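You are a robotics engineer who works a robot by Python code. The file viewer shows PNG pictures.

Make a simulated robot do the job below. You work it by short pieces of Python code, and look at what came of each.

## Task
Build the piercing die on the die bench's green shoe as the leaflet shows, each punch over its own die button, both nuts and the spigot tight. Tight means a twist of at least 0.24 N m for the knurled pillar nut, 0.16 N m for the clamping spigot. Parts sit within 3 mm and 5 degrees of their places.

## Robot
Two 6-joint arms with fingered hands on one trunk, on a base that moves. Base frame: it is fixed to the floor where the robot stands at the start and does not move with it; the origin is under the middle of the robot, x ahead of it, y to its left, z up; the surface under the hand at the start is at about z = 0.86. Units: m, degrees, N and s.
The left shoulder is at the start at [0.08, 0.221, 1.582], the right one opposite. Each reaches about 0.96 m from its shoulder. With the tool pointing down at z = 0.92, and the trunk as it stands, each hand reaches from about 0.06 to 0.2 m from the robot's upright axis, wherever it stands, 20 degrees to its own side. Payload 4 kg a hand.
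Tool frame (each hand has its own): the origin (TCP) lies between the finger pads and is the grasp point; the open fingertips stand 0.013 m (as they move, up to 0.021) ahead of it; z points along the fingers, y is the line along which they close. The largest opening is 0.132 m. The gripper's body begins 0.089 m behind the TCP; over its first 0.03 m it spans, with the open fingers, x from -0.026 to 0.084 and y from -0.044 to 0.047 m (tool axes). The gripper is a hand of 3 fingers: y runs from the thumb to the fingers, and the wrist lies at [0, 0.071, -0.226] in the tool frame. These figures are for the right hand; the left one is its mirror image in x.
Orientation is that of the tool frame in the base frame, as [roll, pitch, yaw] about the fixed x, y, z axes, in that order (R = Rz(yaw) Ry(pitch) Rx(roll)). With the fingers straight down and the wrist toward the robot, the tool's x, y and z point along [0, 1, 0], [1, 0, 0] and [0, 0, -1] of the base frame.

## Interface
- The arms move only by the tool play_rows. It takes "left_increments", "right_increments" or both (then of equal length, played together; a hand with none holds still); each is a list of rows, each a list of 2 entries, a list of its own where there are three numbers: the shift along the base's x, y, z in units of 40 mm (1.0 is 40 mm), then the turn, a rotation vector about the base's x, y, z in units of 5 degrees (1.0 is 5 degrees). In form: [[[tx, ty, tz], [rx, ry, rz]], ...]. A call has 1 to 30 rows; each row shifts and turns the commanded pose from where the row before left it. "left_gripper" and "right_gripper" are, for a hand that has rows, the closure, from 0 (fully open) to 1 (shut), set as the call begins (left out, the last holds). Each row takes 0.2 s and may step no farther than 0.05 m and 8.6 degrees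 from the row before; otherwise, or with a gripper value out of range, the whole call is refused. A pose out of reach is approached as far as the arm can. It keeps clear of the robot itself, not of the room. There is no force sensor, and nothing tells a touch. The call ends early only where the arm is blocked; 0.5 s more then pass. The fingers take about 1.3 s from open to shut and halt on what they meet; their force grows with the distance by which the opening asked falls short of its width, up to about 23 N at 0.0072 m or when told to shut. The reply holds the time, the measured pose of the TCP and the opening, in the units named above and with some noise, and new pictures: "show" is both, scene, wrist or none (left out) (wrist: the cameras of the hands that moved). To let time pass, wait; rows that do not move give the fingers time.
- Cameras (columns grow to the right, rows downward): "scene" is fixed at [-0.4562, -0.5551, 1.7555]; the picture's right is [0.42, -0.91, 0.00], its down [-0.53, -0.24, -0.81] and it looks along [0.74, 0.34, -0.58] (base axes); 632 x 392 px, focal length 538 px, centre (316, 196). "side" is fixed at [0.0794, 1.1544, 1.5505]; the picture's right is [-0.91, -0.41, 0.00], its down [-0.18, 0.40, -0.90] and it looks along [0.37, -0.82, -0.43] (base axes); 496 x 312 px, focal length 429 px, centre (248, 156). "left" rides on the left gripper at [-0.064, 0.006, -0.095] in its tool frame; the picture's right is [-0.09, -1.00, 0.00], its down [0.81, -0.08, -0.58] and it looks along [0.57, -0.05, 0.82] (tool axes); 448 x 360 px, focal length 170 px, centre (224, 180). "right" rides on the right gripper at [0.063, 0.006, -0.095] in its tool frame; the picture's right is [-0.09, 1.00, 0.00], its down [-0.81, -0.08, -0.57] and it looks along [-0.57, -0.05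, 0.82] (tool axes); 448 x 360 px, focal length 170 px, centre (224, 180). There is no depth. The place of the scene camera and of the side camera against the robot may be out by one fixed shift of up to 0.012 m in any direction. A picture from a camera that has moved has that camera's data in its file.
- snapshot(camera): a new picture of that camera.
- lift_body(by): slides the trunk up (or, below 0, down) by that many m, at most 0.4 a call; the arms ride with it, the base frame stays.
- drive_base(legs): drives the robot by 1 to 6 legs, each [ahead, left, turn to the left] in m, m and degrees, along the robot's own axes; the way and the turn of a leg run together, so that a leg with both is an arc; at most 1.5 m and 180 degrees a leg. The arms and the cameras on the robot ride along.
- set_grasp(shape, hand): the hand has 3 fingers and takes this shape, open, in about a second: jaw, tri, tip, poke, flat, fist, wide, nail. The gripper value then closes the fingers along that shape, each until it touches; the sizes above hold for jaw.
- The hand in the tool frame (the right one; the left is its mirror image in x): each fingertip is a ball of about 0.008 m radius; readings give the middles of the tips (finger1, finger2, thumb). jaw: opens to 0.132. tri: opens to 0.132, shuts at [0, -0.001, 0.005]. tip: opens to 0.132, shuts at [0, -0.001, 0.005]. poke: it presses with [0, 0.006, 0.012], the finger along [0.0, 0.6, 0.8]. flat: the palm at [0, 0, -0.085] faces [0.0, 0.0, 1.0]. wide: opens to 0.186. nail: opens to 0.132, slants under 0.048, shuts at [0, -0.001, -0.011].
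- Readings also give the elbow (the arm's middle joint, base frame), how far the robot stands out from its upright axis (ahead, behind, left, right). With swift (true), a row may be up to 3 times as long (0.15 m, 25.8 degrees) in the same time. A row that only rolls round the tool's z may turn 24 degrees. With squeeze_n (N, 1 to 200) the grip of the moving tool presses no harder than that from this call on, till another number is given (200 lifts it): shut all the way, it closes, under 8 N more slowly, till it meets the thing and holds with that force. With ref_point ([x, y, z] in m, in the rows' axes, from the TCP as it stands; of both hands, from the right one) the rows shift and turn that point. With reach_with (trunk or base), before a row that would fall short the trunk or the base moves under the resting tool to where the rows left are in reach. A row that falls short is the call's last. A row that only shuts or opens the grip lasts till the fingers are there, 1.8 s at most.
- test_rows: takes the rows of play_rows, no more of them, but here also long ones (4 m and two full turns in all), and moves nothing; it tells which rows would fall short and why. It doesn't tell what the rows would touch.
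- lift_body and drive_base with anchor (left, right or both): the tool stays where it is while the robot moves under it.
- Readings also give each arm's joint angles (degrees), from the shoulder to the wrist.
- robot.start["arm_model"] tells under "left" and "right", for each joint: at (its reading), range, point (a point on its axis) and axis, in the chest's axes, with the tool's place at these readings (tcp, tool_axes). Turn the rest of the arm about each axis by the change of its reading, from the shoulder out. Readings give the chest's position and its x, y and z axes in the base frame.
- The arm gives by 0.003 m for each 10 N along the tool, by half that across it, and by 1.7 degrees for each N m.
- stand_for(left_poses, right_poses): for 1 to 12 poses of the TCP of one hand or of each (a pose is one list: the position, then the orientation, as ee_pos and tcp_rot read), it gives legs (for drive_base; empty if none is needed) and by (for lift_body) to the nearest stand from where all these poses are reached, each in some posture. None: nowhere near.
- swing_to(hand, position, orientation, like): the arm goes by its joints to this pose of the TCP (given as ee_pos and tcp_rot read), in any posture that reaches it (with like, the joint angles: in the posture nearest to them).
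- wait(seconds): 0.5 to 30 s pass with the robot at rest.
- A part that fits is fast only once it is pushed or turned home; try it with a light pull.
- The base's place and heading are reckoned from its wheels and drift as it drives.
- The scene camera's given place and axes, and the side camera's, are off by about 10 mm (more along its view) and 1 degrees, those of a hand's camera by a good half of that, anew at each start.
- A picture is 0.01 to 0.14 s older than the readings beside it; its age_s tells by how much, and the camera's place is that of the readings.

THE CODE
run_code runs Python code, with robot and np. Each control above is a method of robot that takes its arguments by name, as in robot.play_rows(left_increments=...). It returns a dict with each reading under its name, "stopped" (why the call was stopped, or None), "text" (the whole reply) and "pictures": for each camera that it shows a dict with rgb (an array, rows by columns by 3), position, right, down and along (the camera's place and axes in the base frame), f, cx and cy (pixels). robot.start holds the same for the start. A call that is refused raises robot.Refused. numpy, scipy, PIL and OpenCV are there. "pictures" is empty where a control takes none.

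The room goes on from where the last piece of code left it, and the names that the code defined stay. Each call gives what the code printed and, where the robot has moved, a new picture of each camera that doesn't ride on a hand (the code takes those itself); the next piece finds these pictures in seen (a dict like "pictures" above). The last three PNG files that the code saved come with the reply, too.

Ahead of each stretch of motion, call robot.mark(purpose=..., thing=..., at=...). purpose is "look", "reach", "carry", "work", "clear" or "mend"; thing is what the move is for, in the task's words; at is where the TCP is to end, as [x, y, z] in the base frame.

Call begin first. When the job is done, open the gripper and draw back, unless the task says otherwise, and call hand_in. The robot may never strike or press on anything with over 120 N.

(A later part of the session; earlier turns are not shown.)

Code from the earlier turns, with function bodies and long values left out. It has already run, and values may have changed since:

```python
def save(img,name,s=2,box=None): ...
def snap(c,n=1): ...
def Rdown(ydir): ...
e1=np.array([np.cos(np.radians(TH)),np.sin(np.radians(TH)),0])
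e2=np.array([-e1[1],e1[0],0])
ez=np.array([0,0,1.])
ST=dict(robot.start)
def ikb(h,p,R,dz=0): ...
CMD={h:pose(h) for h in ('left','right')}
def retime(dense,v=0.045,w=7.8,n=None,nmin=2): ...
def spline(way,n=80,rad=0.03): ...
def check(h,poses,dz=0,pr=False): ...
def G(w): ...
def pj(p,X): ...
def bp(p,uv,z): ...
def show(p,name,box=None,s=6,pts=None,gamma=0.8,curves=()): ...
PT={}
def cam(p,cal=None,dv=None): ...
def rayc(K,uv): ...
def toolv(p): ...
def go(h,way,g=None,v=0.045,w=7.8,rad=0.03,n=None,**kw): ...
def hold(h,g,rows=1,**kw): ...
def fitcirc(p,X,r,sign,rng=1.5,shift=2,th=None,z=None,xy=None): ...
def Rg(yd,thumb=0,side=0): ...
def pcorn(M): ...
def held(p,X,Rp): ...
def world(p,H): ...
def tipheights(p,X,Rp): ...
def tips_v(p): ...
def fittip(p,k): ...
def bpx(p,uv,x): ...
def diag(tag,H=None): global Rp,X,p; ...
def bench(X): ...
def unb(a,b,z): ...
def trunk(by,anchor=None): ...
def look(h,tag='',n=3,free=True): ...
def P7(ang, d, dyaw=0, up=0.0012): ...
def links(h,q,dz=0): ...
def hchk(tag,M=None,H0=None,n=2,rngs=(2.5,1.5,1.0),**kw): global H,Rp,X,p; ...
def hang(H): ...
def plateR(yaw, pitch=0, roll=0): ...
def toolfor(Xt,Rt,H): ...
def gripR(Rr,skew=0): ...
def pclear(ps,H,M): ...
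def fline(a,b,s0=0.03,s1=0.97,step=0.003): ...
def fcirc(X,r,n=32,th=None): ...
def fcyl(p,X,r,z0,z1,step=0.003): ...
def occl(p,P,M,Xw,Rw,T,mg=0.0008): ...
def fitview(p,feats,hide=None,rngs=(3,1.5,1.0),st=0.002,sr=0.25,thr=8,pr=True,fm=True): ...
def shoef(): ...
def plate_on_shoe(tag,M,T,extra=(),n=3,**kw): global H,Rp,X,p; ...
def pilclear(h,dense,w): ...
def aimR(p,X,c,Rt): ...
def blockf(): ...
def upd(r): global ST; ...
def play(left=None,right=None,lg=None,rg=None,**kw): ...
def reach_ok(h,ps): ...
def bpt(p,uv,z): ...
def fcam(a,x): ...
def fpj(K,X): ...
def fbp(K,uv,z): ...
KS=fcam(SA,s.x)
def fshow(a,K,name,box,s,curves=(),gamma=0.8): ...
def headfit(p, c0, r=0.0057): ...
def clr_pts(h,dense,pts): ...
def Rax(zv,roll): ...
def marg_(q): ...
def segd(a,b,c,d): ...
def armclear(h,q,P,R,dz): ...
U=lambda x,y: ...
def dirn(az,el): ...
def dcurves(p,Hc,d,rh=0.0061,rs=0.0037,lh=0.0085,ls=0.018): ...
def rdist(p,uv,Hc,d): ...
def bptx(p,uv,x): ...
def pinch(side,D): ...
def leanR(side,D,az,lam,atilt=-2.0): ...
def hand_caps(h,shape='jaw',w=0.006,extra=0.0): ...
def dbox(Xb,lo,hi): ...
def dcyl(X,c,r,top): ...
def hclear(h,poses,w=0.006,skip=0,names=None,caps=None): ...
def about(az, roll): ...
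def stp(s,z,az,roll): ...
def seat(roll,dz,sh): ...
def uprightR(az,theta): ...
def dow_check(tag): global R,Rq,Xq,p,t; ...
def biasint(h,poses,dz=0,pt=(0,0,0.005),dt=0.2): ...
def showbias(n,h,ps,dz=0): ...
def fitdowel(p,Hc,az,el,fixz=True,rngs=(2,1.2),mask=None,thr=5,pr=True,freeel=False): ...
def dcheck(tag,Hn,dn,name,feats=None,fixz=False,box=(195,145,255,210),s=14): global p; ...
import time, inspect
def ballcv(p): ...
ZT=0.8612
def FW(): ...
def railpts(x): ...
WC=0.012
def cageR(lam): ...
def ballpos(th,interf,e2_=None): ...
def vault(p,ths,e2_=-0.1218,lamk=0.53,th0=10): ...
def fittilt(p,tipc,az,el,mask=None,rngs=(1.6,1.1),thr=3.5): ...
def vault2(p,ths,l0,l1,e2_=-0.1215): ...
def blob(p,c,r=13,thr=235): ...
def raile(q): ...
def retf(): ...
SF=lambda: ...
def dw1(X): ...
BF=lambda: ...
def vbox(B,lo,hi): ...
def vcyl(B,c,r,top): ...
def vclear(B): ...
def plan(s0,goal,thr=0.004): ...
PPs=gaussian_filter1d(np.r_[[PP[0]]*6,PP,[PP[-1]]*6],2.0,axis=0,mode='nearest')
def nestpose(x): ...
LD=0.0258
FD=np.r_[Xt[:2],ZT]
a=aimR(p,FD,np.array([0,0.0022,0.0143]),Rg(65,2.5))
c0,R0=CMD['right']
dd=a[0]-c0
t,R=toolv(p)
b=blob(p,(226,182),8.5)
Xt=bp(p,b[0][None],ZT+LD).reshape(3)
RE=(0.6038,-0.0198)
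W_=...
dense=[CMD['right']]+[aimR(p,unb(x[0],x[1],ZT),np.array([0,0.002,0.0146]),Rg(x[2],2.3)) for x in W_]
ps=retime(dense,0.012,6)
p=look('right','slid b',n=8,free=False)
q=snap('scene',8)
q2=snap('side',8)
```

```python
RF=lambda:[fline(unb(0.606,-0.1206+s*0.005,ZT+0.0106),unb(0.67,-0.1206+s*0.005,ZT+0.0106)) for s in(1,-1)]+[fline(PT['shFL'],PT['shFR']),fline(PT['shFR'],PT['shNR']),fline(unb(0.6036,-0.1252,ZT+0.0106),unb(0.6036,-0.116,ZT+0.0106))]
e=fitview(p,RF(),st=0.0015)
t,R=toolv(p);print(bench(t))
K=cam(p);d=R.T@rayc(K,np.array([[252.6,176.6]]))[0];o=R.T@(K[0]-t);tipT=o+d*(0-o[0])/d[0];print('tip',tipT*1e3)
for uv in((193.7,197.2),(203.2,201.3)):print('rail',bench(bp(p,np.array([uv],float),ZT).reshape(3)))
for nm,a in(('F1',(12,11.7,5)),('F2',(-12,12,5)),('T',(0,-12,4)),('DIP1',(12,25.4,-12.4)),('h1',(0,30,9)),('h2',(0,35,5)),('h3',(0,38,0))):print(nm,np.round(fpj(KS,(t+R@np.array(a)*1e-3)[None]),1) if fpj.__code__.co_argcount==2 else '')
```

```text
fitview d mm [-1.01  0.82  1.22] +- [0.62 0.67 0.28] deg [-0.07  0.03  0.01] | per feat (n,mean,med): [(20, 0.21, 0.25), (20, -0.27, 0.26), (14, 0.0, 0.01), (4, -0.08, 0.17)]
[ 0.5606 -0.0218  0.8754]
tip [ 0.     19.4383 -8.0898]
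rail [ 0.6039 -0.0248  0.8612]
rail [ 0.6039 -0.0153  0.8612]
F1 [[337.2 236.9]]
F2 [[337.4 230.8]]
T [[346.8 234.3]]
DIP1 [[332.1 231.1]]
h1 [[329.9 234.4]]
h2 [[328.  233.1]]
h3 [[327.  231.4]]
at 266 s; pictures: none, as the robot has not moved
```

```python
c0,R0=CMD['right']
robot.mark(purpose='mend',thing='headed dowel caught between two fingers',at=[float(x) for x in c0+[0,0,0.012]])
play(right=[(c0+[0,0,z]-y*R0[:,1]*[1,1,0],R0) for z,y in((0.002,0.0005),(0.006,0.002),(0.010,0.0035),(0.012,0.004))])
p=look('right','raised',n=4,free=False)
show(p,'a.png',(200,125,300,215),11,gamma=0.6)
q=snap('scene',8);save(q,'b.png',16,(315,205,370,250))
```

```text
right t=266.8 pos [ 0.5329 -0.1875  0.8871] err mm [-1.5 -1.7  0.3] deg [-0.14 -0.08  0.21] w 0.0073 q [-12.   11.   67.9 -38.8 -75.4 -90.2] chest z 1.5789
view 129 right tool [ 0.5331 -0.1874  0.8873] ydir 111.17 tilt 2.10 off cmd mm [-1.21 -1.62  0.52] deg [-0.13 -0.11  0.18]
at 267 s; pictures: scene, side, a.png, b.png
```

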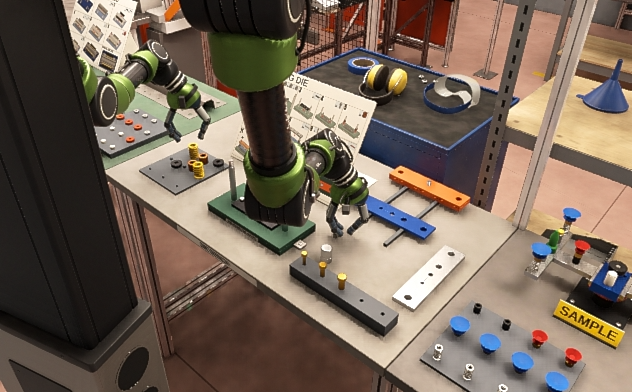

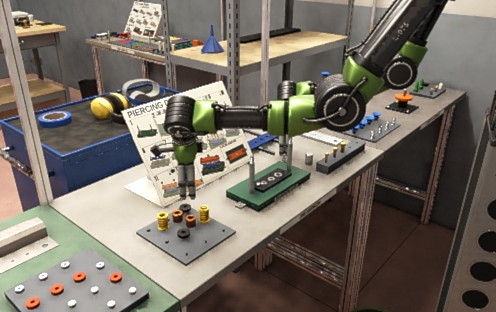

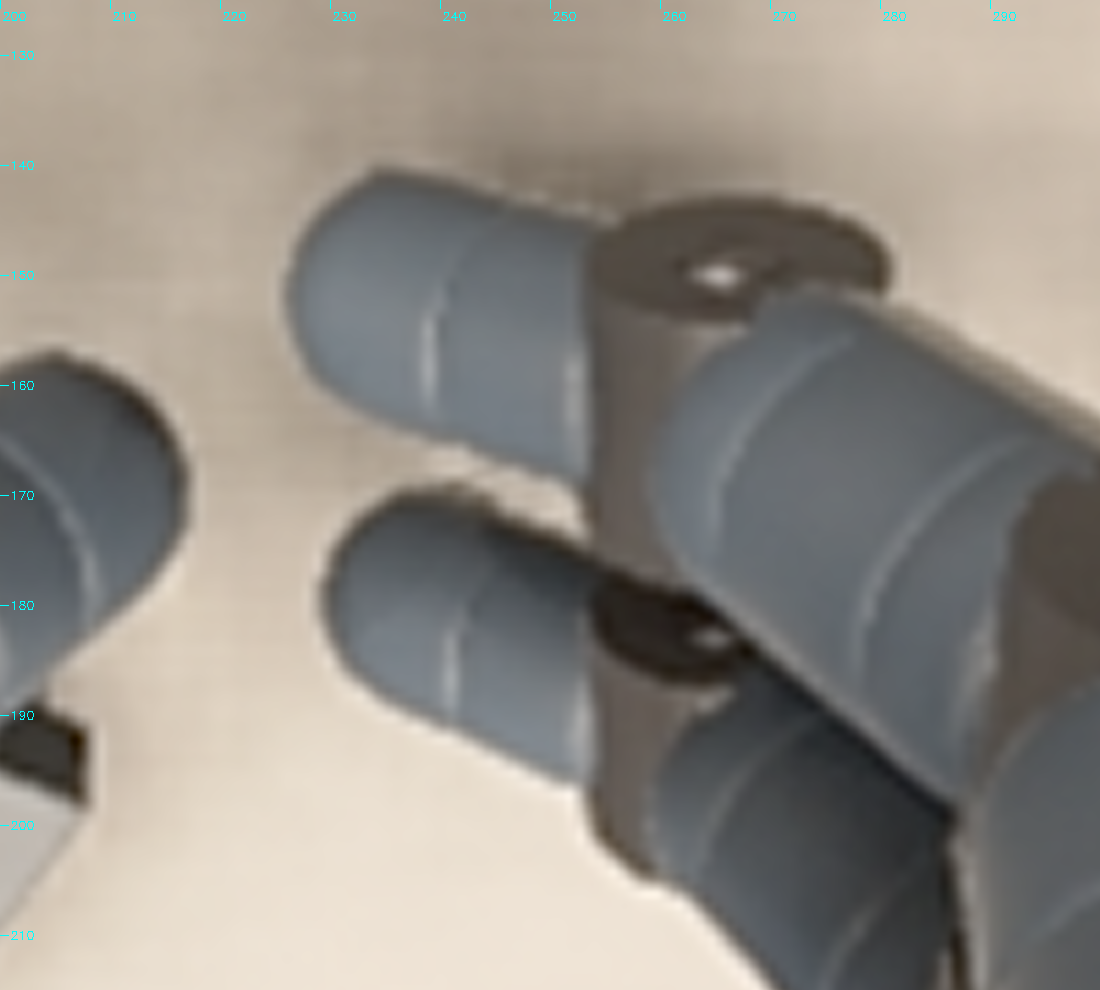

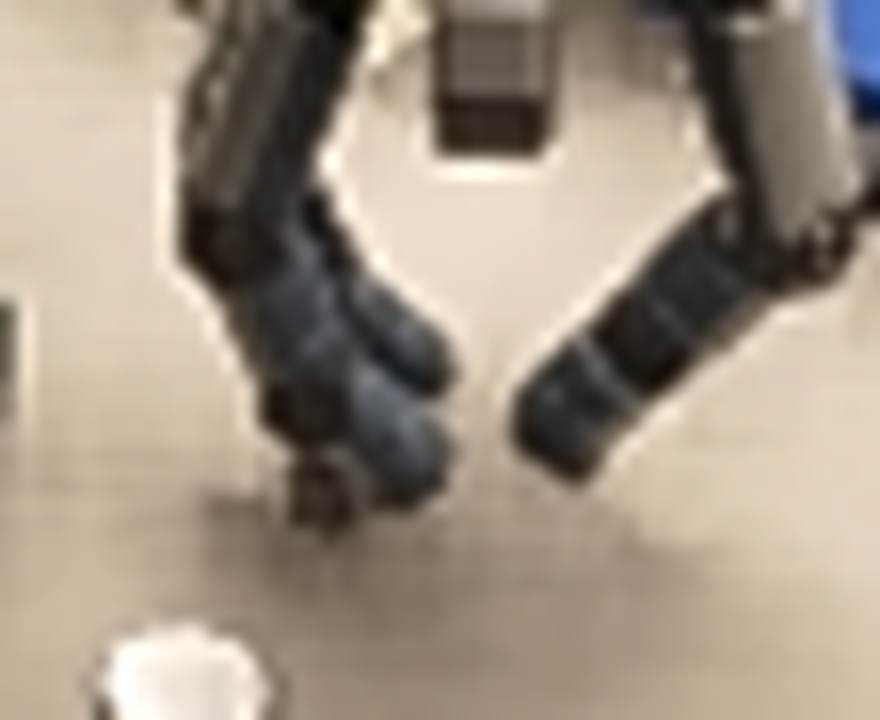

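```python
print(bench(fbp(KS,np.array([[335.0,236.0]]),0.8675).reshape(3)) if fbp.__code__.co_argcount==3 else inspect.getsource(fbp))
c0,R0=CMD['right']
robot.mark(purpose='mend',thing='headed dowel lying on the bench',at=[float(x) for x in c0+[0,0,0.008]+0.012*R0[:,1]*[1,1,0]])
play(right=[(c0+[0,0,z]+y*R0[:,1]*[1,1,0],R0) for z,y in((0.004,0.001),(0.007,0.005),(0.008,0.010),(0.008,0.012))],rg=G(0.03))
p=look('right','lying1',n=4,free=True);fitview(p,RF(),st=0.0015);t,R=toolv(p);print(bench(t))
show(p,'a.png',(180,115,280,205),11,gamma=0.7)
```

```text
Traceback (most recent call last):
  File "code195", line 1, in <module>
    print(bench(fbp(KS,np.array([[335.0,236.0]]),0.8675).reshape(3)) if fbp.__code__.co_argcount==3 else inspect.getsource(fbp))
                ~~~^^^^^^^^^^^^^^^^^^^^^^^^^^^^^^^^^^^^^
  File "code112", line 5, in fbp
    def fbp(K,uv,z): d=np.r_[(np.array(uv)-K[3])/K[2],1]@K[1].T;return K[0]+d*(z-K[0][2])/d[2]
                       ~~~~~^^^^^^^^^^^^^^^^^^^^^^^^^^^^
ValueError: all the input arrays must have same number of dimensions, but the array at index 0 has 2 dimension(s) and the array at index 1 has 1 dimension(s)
at 267 s; pictures: none, as the robot has not moved
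```

```python
print(bench(fbp(KS,(335.0,236.0),0.8675)))
c0,R0=CMD['right']
robot.mark(purpose='mend',thing='headed dowel lying on the bench',at=[float(x) for x in c0+[0,0,0.008]+0.012*R0[:,1]*[1,1,0]])
play(right=[(c0+[0,0,z]+y*R0[:,1]*[1,1,0],R0) for z,y in((0.004,0.001),(0.007,0.005),(0.008,0.010),(0.008,0.012))],rg=G(0.03))
p=look('right','lying1',n=4,free=True);fitview(p,RF(),st=0.0015);t,R=toolv(p);print(bench(t))
show(p,'a.png',(180,115,280,205),11,gamma=0.7)
```

```text
[ 0.546  -0.0111  0.8675]
right t=267.9 pos [ 0.5298 -0.1759  0.8948] err mm [-0.3 -1.3 -0. ] deg [-0.14 -0.08  0.21] w 0.0298 q [-13.5  10.2  70.4 -38.6 -77.7 -90. ] chest z 1.5789
view 130 right tool [ 0.5293 -0.1758  0.8949] ydir 111.18 tilt 2.05 off cmd mm [-0.71 -1.21  0.07] deg [-0.18 -0.14  0.19]
fitview d mm [-1.24  0.36  0.97] +- [0.6  0.7  0.32] deg [-0.06  0.1  -0.15] | per feat (n,mean,med): [(20, 0.13, 0.14), (19, -0.22, 0.23), (24, 0.01, 0.11), (4, 0.06, 0.19)]
[ 0.5562 -0.0157  0.8957]
at 268 s; pictures: scene, side, a.png
```

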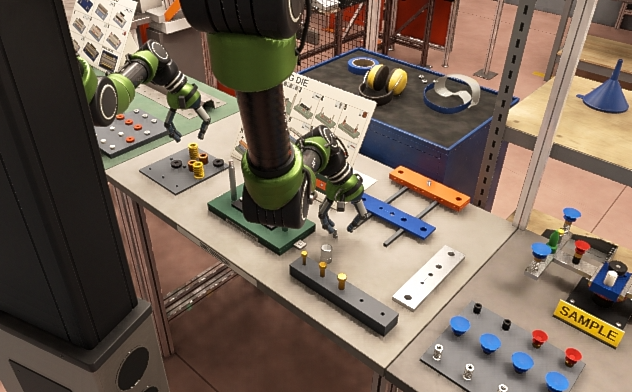

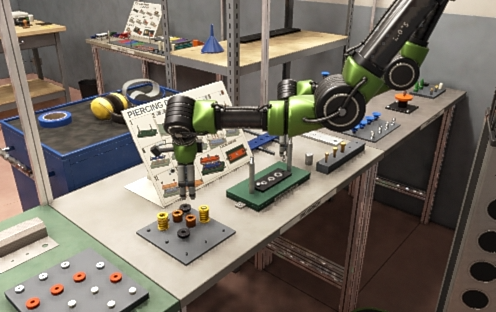

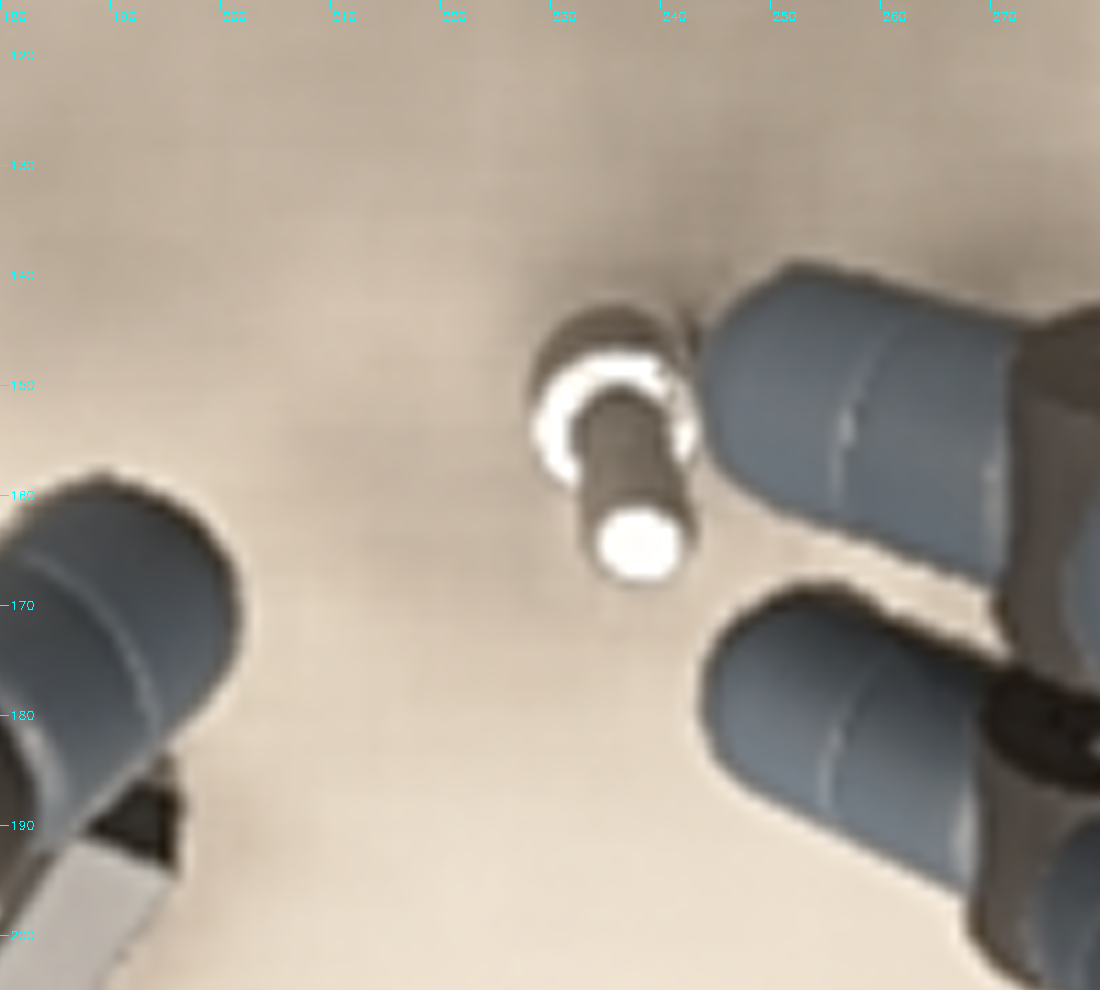

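```python
b=blob(p,(238.2,164.5),5.5);Xt=bp(p,b[0][None],ZT+LD).reshape(3)
Xr,rr,rms,e_=fitcirc(p,np.r_[Xt[:2],ZT+0.009],0.0061,-1,rng=1.5,th=np.radians(np.linspace(120,290,24)))
print(bench(Xt),bench(Xr),rr,rms,np.round(R.T@(Xt-t)*1e3,1))
FD=np.r_[(Xt[:2]+Xr[:2])/2,ZT]
F1=np.array([0.012,0.0150,0.005]);Rc_=Rdown(111.3)
way=[aimR(p,FD+x*e1+[0,0,z],F1,Rc_) for x,z in((-0.0155,0.026),(-0.0145,0.0225),(-0.011,0.0225),(-0.003,0.025),(0.005,0.0275))]
ps=retime(spline([CMD['right']]+way,rad=0.002),0.005,4)
print(len(ps))
robot.mark(purpose='mend',thing='headed dowel: lay it down toward the rail',at=[float(x) for x in way[-1][0]])
if reach_ok('right',ps):
    play(right=ps,rg=G(0.014))
    p=look('right','toppled',n=4,free=True);fitview(p,RF(),st=0.0015);t,R=toolv(p);print(bench(t))
    show(p,'a.png',(180,115,280,205),11,gamma=0.7)
```

```text
[ 0.5494 -0.0067  0.887 ] [ 0.5493 -0.007   0.8702] 0.006110234492804934 0.354002325284059 [-0.2 11.   9.1]
8
right t=269.9 pos [ 0.5455 -0.1769  0.8928] err mm [-2.  -1.8  0. ] deg [-0.27  0.06 -0.07] w 0.0132 q [-14.1  13.1  65.7 -41.  -76.7 -88. ] chest z 1.5793
view 131 right tool [ 0.5458 -0.1767  0.8928] ydir 111.13 tilt 0.05 off cmd mm [-1.63 -1.58  0.06] deg [-0.19 -0.01 -0.14]
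fitview d mm [-0.71  1.03  0.36] +- [0.39 0.67 0.17] deg [ 0.01  0.02 -0.19] | per feat (n,mean,med): [(20, 0.24, 0.26), (20, -0.32, 0.3), (12, 0.02, 0.03), (22, -0.0, 0.12), (4, 0.03, 0.25)]
[ 0.5727 -0.011   0.8932]
at 270 s; pictures: scene, side, a.png
```

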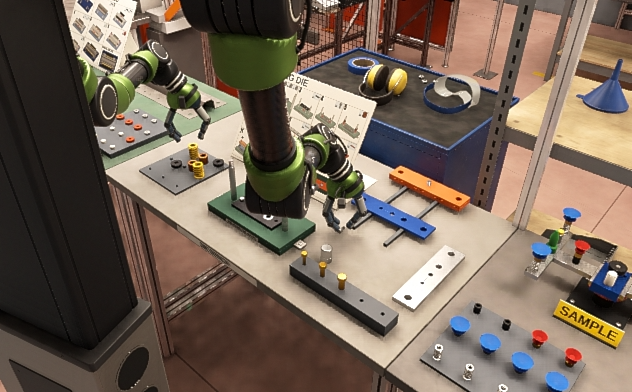

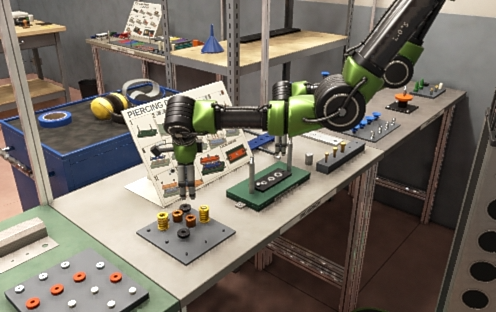

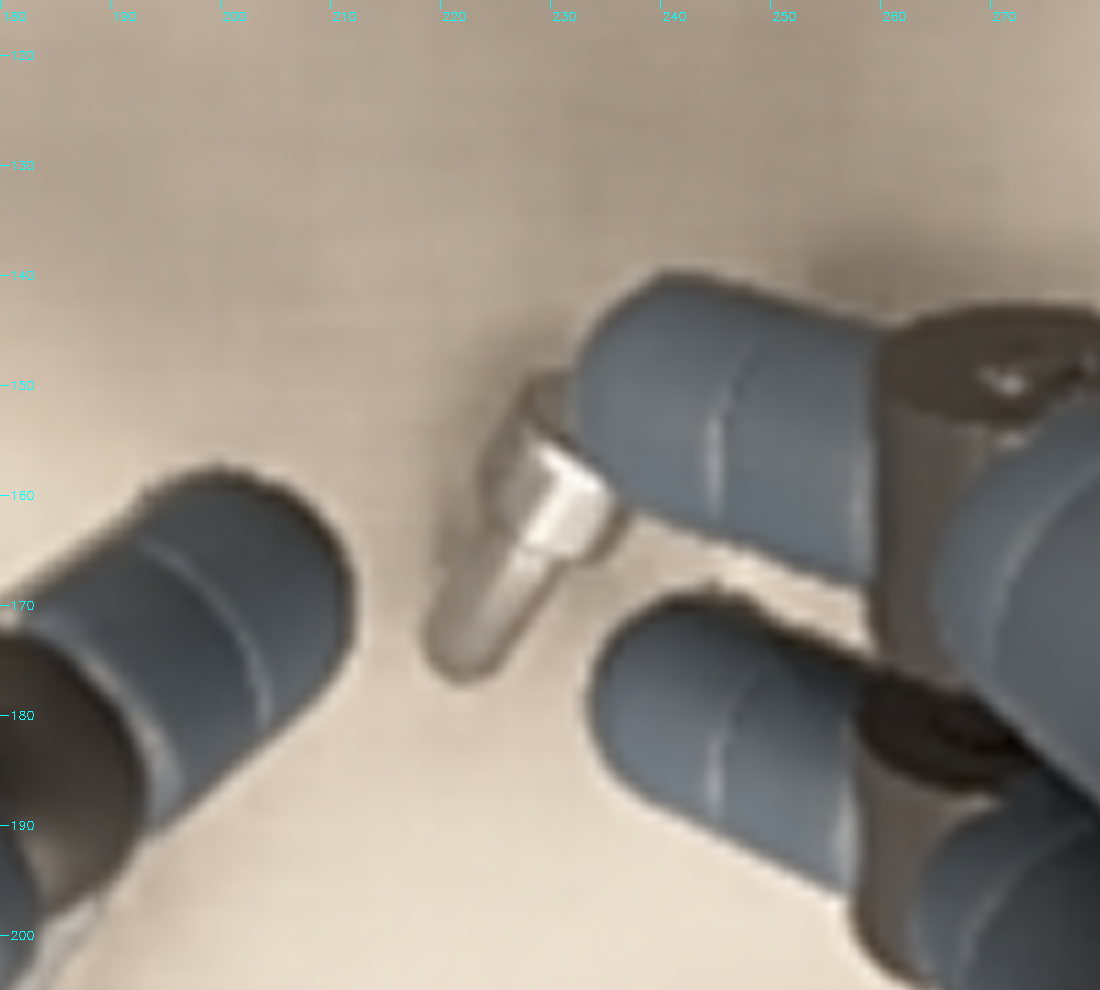

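```python
H0=bp(p,np.array([[231.5,157.5]]),0.8677).reshape(3);T0=bp(p,np.array([[221.5,174.]]),0.865).reshape(3)
az0=np.degrees(np.arctan2(*(T0-H0)[[1,0]]))%360;print(bench(H0),bench(T0),az0)
Hn,azn,eln=fitdowel(p,H0,az0,-8,rngs=(1.5,1.0),mask=lambda uv:~((uv[:,0]>232)&(uv[:,1]<161)))
show(p,'a.png',(205,135,255,185),20,gamma=0.7,curves=dcurves(p,Hn,dirn(azn,eln),lh=0.009,rs=0.0039))
print('tip',bench(Hn+0.0213*dirn(azn,eln)))
```

```text
[ 0.5707 -0.0044  0.8677] [ 0.5907 -0.0017  0.865 ] 350.66961162900725
dowel [ 0.5703 -0.0042  0.8677] az 351.0 el -8.0 n 37 med 0.10
tip [ 0.5912 -0.0014  0.8647]
at 270 s; pictures: a.png
```

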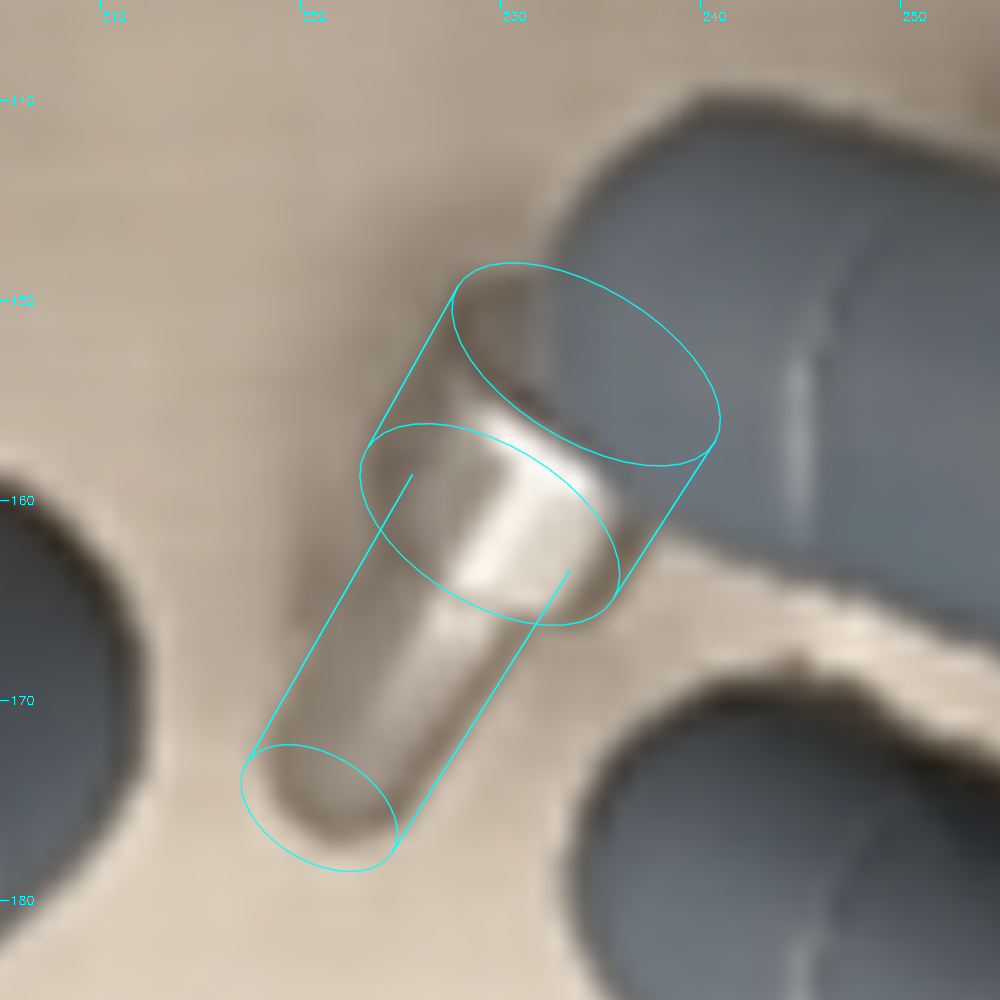

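```python
cH=np.array([-0.0058,0.0002,0.0074])
a0=aimR(p,Hn,cH,Rdown(azn+118-360))
a1=aimR(p,unb(0.5775,RE[1]+0.0005,Hn[2]+0.0003),cH,Rdown(101.5))
c0,R0=CMD['right'];print(np.round((a0[0]-c0)*1e3,1))
go('right',[(np.r_[a0[0][:2],c0[2]-0.003],a0[1]),a0],g=G(0.018),v=0.008,rad=0.004)
hold('right',G(0.004),1,squeeze_n=3)
if 0.007<ST['right_grip_width']<0.0105:
    go('right',[a1],v=0.007,w=4)
p=look('right','at rail2',free=False);fitview(p,RF(),st=0.0015);t,R=toolv(p);print(bench(t))
Hn,azn,eln=fitdowel(p,t+R@cH*[1,1,0]+[0,0,0.8677-t[2]],343.5,-8)
print('head in tool',R.T@(Hn-t),'tip',bench(Hn+0.0213*dirn(azn,eln)))
RX=[RE[0],RE[1],0.0096,0.8612,0.0106]
show(p,'a.png',(195,155,245,215),18,gamma=0.8,curves=dcurves(p,Hn,dirn(azn,eln),lh=0.009,rs=0.0039)+[pj(p,railpts(RX)[[0,1,3,2]])])
```

```text
[ -5.8   5.  -18.1]
right t=271.2 pos [ 0.5402 -0.1714  0.8748] err mm [-1.5 -1.3  0.1] deg [-0.28 -0.02  0.32] w 0.0169 q [-14.9  14.   61.3 -41.4 -75.8 -83.8] chest z 1.5793
right t=272.4 pos [ 0.5401 -0.1714  0.8748] err mm [-1.6 -1.3  0.1] deg [-0.19  0.02  0.32] w 0.0066 q [-14.9  14.   61.3 -41.4 -75.7 -83.8] chest z 1.5793
view 132 right tool [ 0.5408 -0.1715  0.8756] ydir 109.52 tilt 0.04 off cmd mm [-0.86 -1.41  0.91] deg [-0.22  0.    0.23]
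fitview d mm [-0.7   0.55 -0.15] +- [0.34 0.61 0.18] deg [ 0.03  0.03 -0.23] | per feat (n,mean,med): [(20, 0.31, 0.38), (20, -0.25, 0.26), (10, 0.02, 0.09), (16, -0.0, 0.11), (4, 0.15, 0.19)]
[ 0.5665 -0.0079  0.8754]
dowel [ 0.5701 -0.0051  0.8677] az 347.9 el -8.0 n 43 med 0.16
head in tool [-0.0045  0.0001  0.0077] tip [ 0.5911 -0.0034  0.8647]
at 272 s; pictures: scene, side, a.png
```

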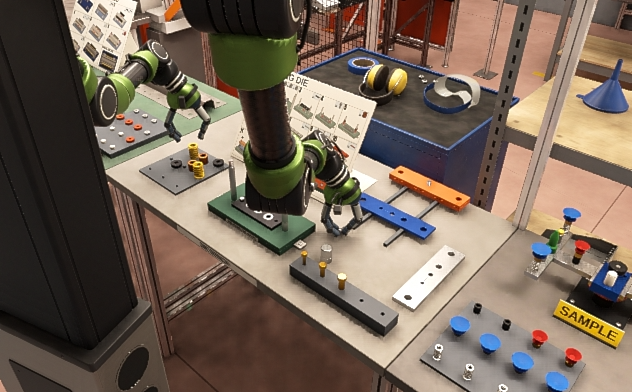

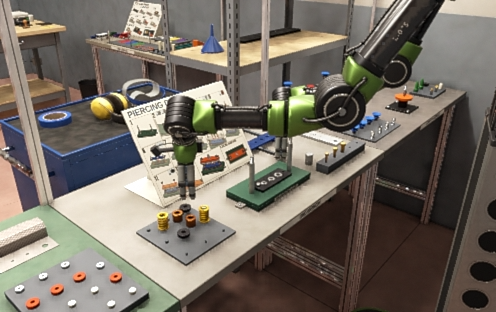

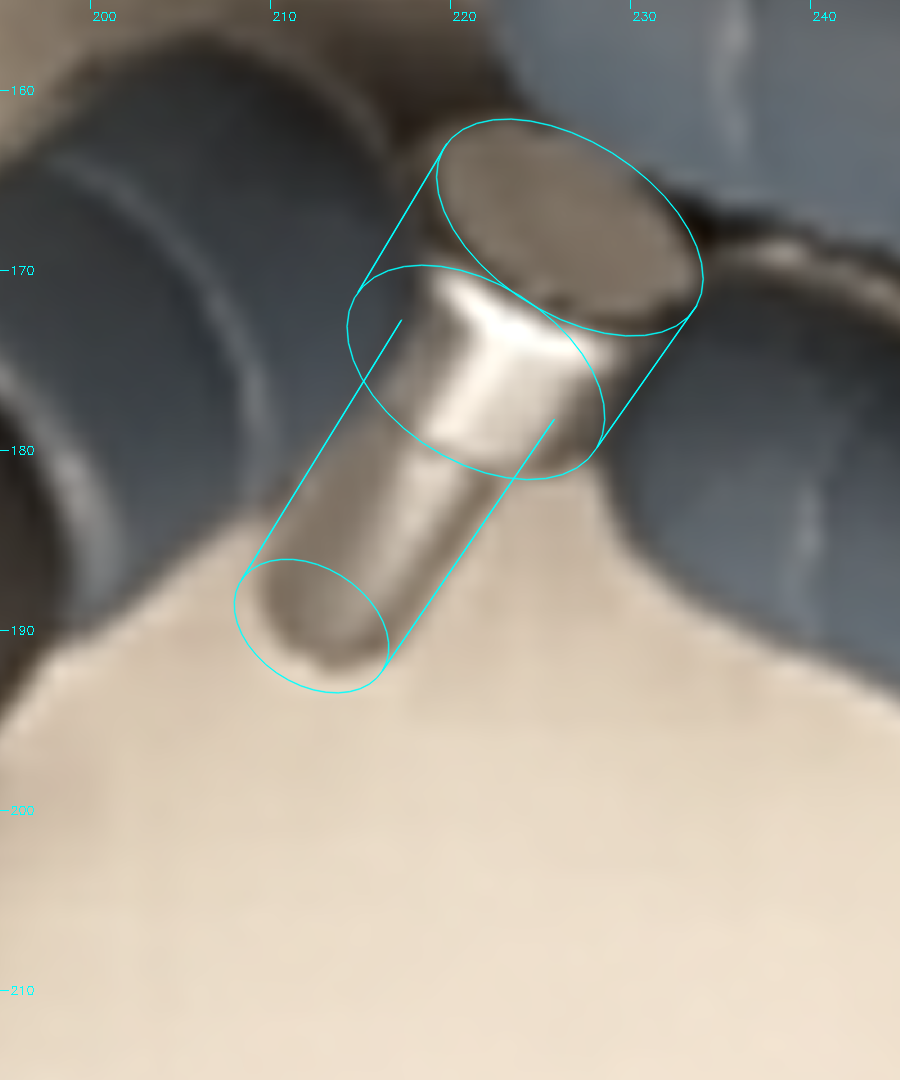

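```python
cH=R.T@(Hn-t)
a1=aimR(p,unb(0.5785,RE[1]+0.0003,Hn[2]),cH,Rdown(109.4-(azn-343.2)))
go('right',[a1],v=0.006,w=4)
p=look('right','at rail2',free=False);fitview(p,RF(),st=0.0015);t,R=toolv(p);print(bench(t))
Hg=t+R@cH;Hg[2]=0.8677
Hn,azn,eln=fitdowel(p,Hg,343.5,-8)
print('head in tool',R.T@(Hn-t),'tip',bench(Hn+0.0213*dirn(azn,eln)))
show(p,'a.png',(195,155,245,215),18,gamma=0.8,curves=dcurves(p,Hn,dirn(azn,eln),lh=0.009,rs=0.0039)+[pj(p,railpts(RX)[[0,1,3,2]])])
```

```text
right t=273.8 pos [ 0.5444 -0.1863  0.8742] err mm [-1.  -0.4 -0.5] deg [-0.11 -0.24  0.15] w 0.0059 q [-12.9  15.   59.8 -41.2 -76.9 -81.2] chest z 1.5793
view 133 right tool [ 0.5449 -0.1859  0.8745] ydir 104.77 tilt 0.23 off cmd mm [-0.58  0.01 -0.18] deg [-0.12 -0.18  0.02]
fitview d mm [-0.72  0.06  0.27] +- [0.32 0.6  0.17] deg [ 0.04  0.04 -0.2 ] | per feat (n,mean,med): [(20, 0.28, 0.33), (19, -0.25, 0.3), (25, 0.01, 0.1), (15, -0.01, 0.12), (4, 0.36, 0.42)]
[ 0.5747 -0.021   0.8747]
dowel [ 0.5784 -0.0182  0.8677] az 344.3 el -8.0 n 36 med 0.40
head in tool [-0.0047  0.0004  0.0071] tip [ 0.5995 -0.0178  0.8648]
at 274 s; pictures: scene, side, a.png
```

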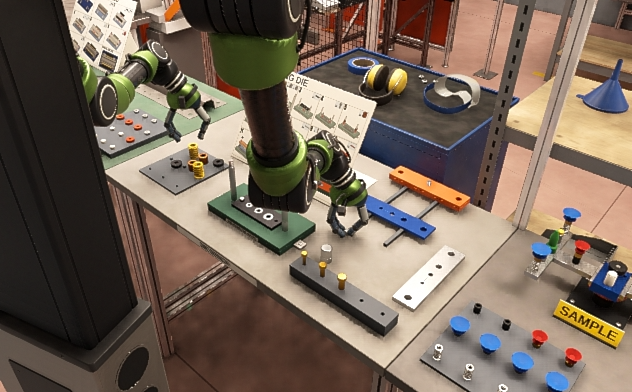

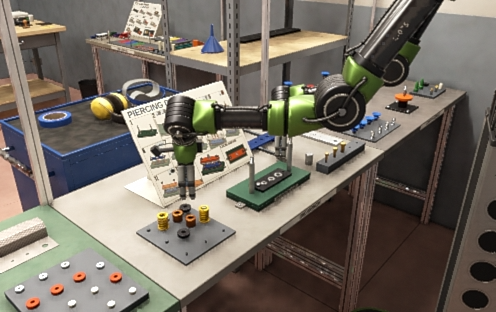

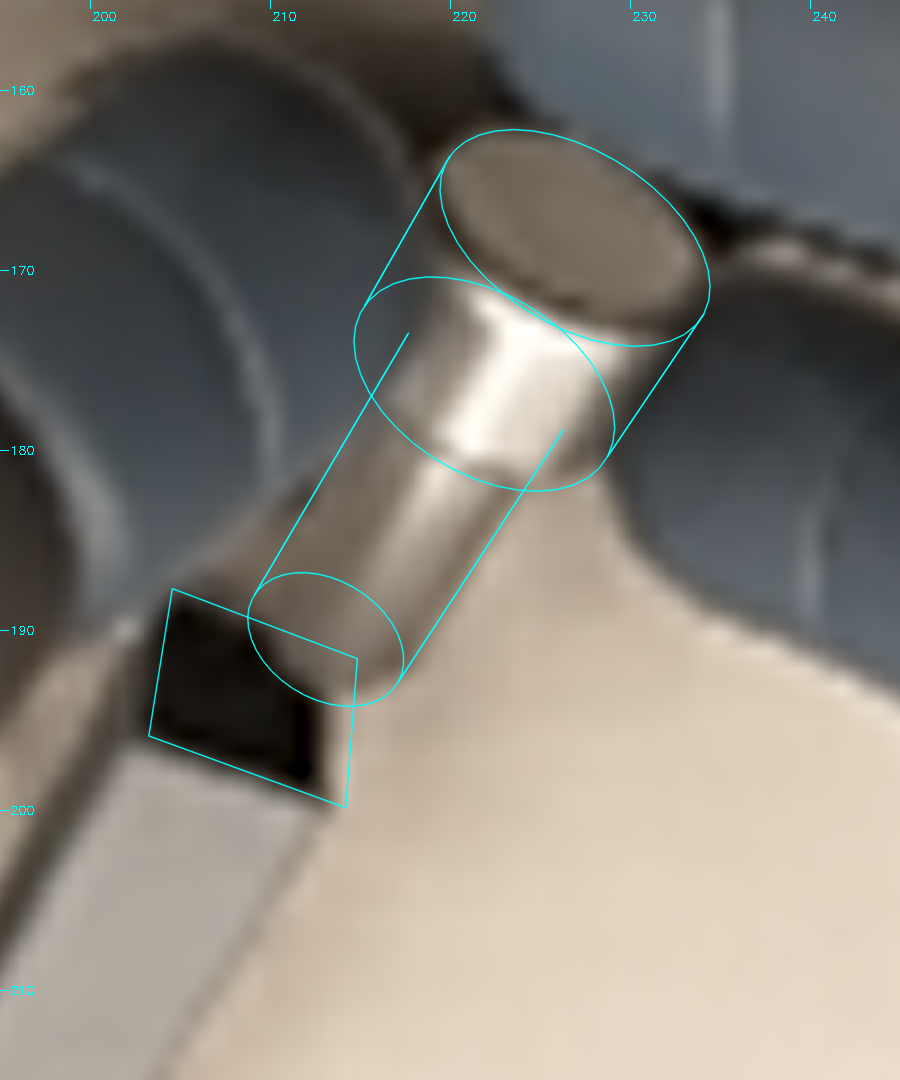

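```python
RE=(0.6040,-0.0206)
c0,R0=CMD['right']
d=-0.002*e2+0.0015*e1
play(right=[(c0+d*0.6,R0),(c0+d,R0)])
F1=np.array([0.012,0.0137,0.005])
def aimc(X,c,Rt):
    a=aimR(p,X,c,Rt);return a[0]-d,a[1]      # the view is from before the small shift
m1=aimc(unb(0.5645,RE[1]-0.0006,0.8706),F1,cageR(0))
m2=aimc(ballpos(10.5,0.0016,RE[1]-0.0008),F1,cageR(0))
ps=retime(spline([CMD['right'],m1,m2],rad=0.003),0.004,4)
robot.mark(purpose='mend',thing='headed dowel: tip it upright against the rail',at=[float(x) for x in m2[0]])
if reach_ok('right',ps): play(right=ps,rg=G(WC),squeeze_n=200)
p=look('right','in corner2',free=False);fitview(p,RF(),st=0.001)
t,R=toolv(p);print('F1',bench(t+R@F1),fittip(p,0))
Hn,azn,eln=fitdowel(p,unb(0.5822,RE[1]-0.0008,0.8679),344,-8.5,rngs=(1.8,1.0),mask=lambda uv:~((uv[:,0]>229)&(uv[:,1]<163)))
print('tip',bench(Hn+0.0213*dirn(azn,eln)),'face',bench(Hn-0.0045*dirn(azn,eln)))
RX=[RE[0],RE[1],0.0096,0.8612,0.0106]
show(p,'a.png',(200,140,255,195),18,gamma=0.6,curves=dcurves(p,Hn,dirn(azn,eln),lh=0.009,rs=0.0039)+[pj(p,railpts(RX)[[0,1,3,2]])])
```

```text
right t=274.4 pos [ 0.5438 -0.1897  0.874 ] err mm [-2.5 -1.4 -0.7] deg [-0.11 -0.24  0.05] w 0.0059 q [-12.6  14.9  60.  -41.3 -76.8 -81.5] chest z 1.5793
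right t=275.9 pos [ 0.5575 -0.1953  0.8752] err mm [-0.1 -1.7 -0.4] deg [-0.1  -0.05 -0.08] w 0.011 q [-11.5  15.5  59.3 -41.7 -72.1 -87.4] chest z 1.5793
view 134 right tool [ 0.5569 -0.1947  0.8756] ydir 111.36 tilt 0.06 off cmd mm [-0.76 -1.12 -0.01] deg [-0.1  -0.11 -0.13]
fitview d mm [-0.55  0.61  0.47] +- [0.3  0.55 0.16] deg [ 0.01  0.07 -0.18] | per feat (n,mean,med): [(20, 0.26, 0.2), (19, -0.4, 0.41), (30, 0.03, 0.09), (13, -0.0, 0.02), (3, 0.62, 0.78)]
F1 [ 0.5708 -0.022   0.871 ] [0.014  0.0047]
dowel [ 0.5818 -0.0226  0.8679] az 347.4 el -8.5 n 33 med 0.07
tip [ 0.6028 -0.0211  0.8648] face [ 0.5773 -0.0229  0.8686]
at 276 s; pictures: scene, side, a.png
```

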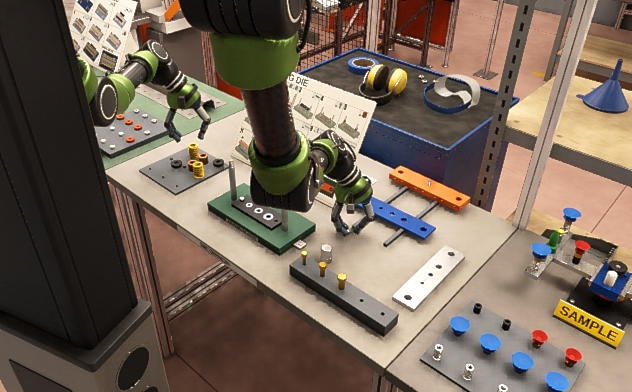

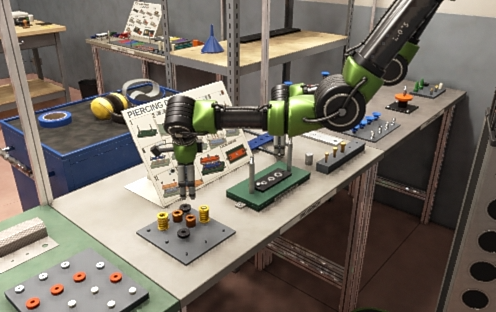

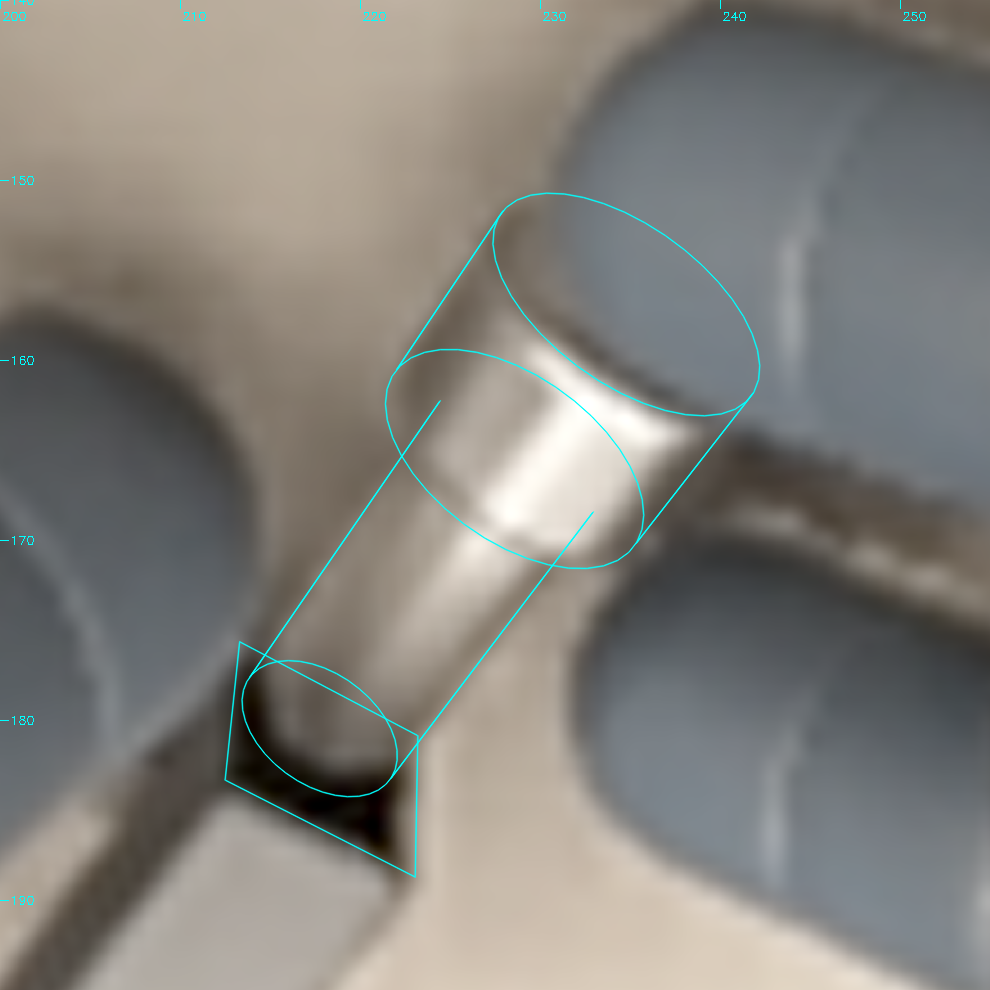

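```python
RE=(0.6044,-0.0210)
def vault3(p,ths,l1,e2_):
    return [aimR(p,ballpos(th,0.0016+0.0009*np.clip((th-10)/60,0,1),e2_),F1,cageR(l1*np.clip((th-10)/45,0,1))) for th in ths]
for l1 in(18,16,14,12):
    ps=vault3(p,[13,20,30,40,50,60,69,76,80,81],l1,-0.0210);qq=ikb('right',*ps[-1]);print(l1,None if qq is None else np.round(qq))
    if qq is not None and qq[2]>39:break
print(hclear('right',ps,w=0.012,skip=3))
if reach_ok('right',ps):
    play(right=ps)
    p=look('right','vault2 81',free=False);fitview(p,RF(),st=0.001)
    t,R=toolv(p);print('F1',bench(t+R@F1),'wanted',bench(ballpos(81,0.0025)))
    ax=unb(RE[0]-0.0039,-0.0215,ZT)
    show(p,'a.png',(190,115,270,195),13,gamma=0.7,curves=dcurves(p,ax+[0,0,0.0213],-ez+1e-3*e1,lh=0.009,rs=0.0039))
```

```text
18 [ -7.  39.  24. -33. -71. -96.]
16 [ -7.  35.  32. -34. -73. -97.]
14 [ -8.  32.  37. -34. -74. -97.]
12 [ -8.  30.  41. -35. -74. -96.]
{'dw': (np.float64(1.9), 5), 'table': (np.float64(11.0), 39)}
right t=278.5 pos [ 0.5813 -0.2014  0.8938] err mm [-1.3 -1.4 -0.7] deg [-0.14 -0.24 -0.19] w 0.0109 q [ -7.7  27.6  44.8 -35.  -75.2 -96.8] chest z 1.5793
view 135 right tool [ 0.5814 -0.2011  0.8943] ydir 110.75 tilt 11.81 off cmd mm [-1.21 -1.05 -0.23] deg [-0.11 -0.23 -0.25]
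fitview d mm [0.84 0.2  0.9 ] +- [0.38 0.54 0.2 ] deg [-0.11 -0.03 -0.03] | per feat (n,mean,med): [(20, 0.27, 0.25), (19, -0.29, 0.27), (44, 0.01, 0.11), (20, 0.0, 0.02), (3, 0.26, 0.16)]
F1 [ 0.597  -0.021   0.8939] wanted [ 0.5959 -0.021   0.8937]
at 279 s; pictures: scene, side, a.png
```

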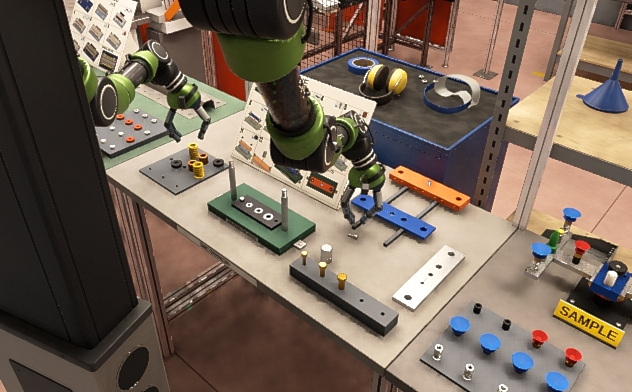

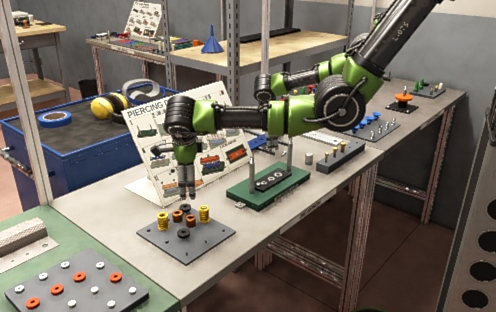

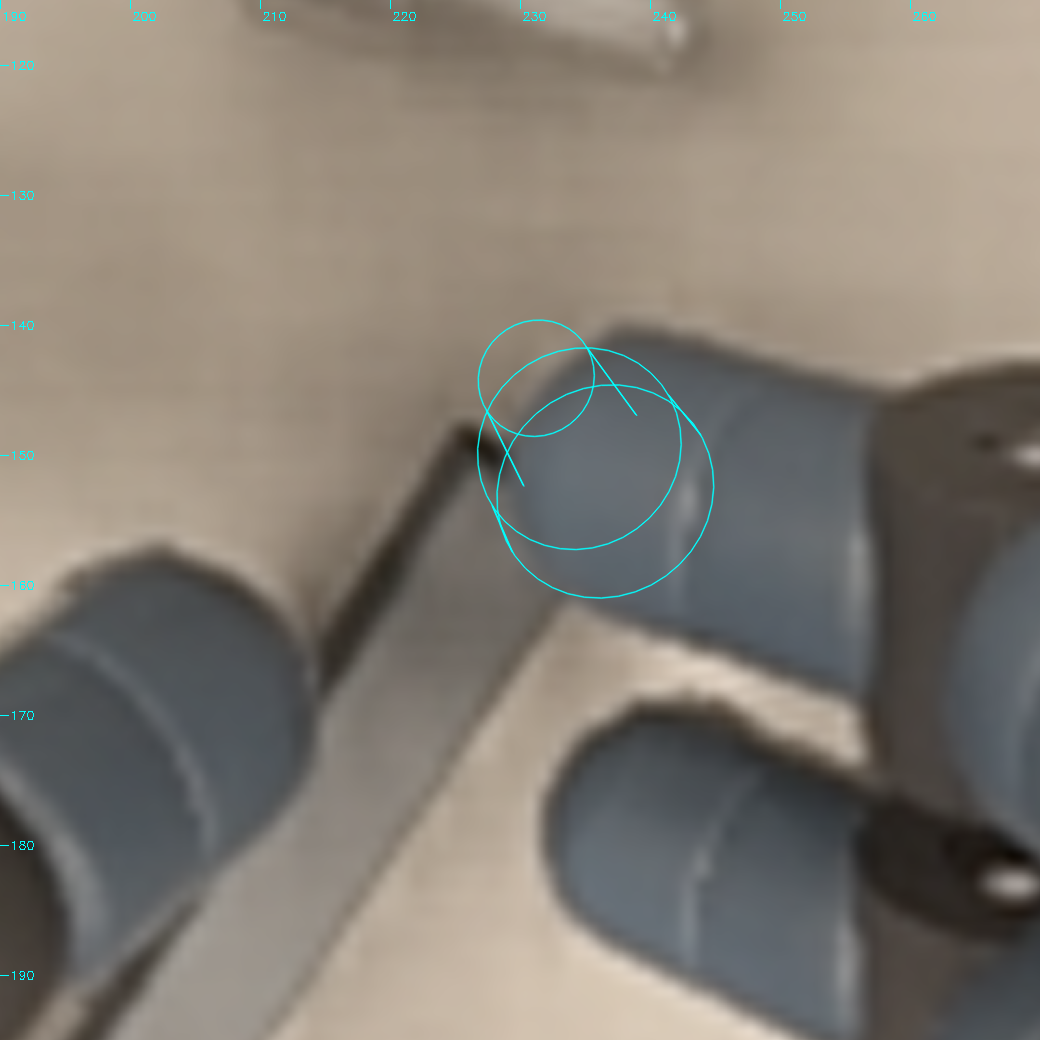

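```python
show(p,'a.png',(180,80,270,160),12,gamma=0.7)
```

```text
at 279 s; pictures: a.png
```

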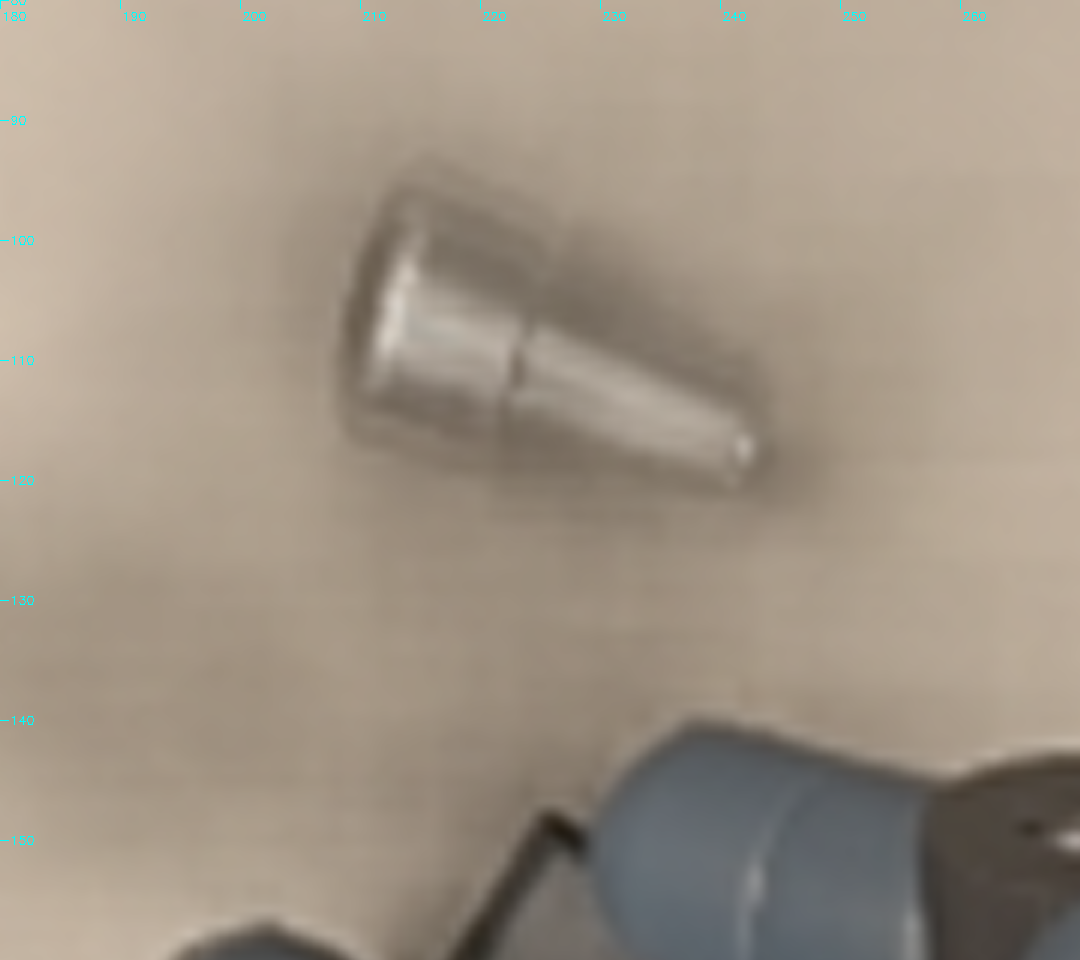

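```python
q1=snap('right',1);time.sleep(1.0);q2=snap('right',1)
print(np.abs(q1['rgb']-q2['rgb']).mean(2).max())
p=look('right','rolled',free=True);fitview(p,RF(),st=0.001)
show(p,'a.png')
```

```text
22.0
view 136 right tool [ 0.5814 -0.2011  0.8943] ydir 110.75 tilt 11.81 off cmd mm [-1.21 -1.05 -0.23] deg [-0.11 -0.23 -0.25]
fitview d mm [0.7  0.22 0.77] +- [0.39 0.54 0.21] deg [-0.09 -0.03 -0.08] | per feat (n,mean,med): [(20, 0.24, 0.23), (19, -0.25, 0.27), (44, 0.01, 0.12), (20, 0.01, 0.12), (4, 0.1, 0.56)]
at 279 s; pictures: a.png
```

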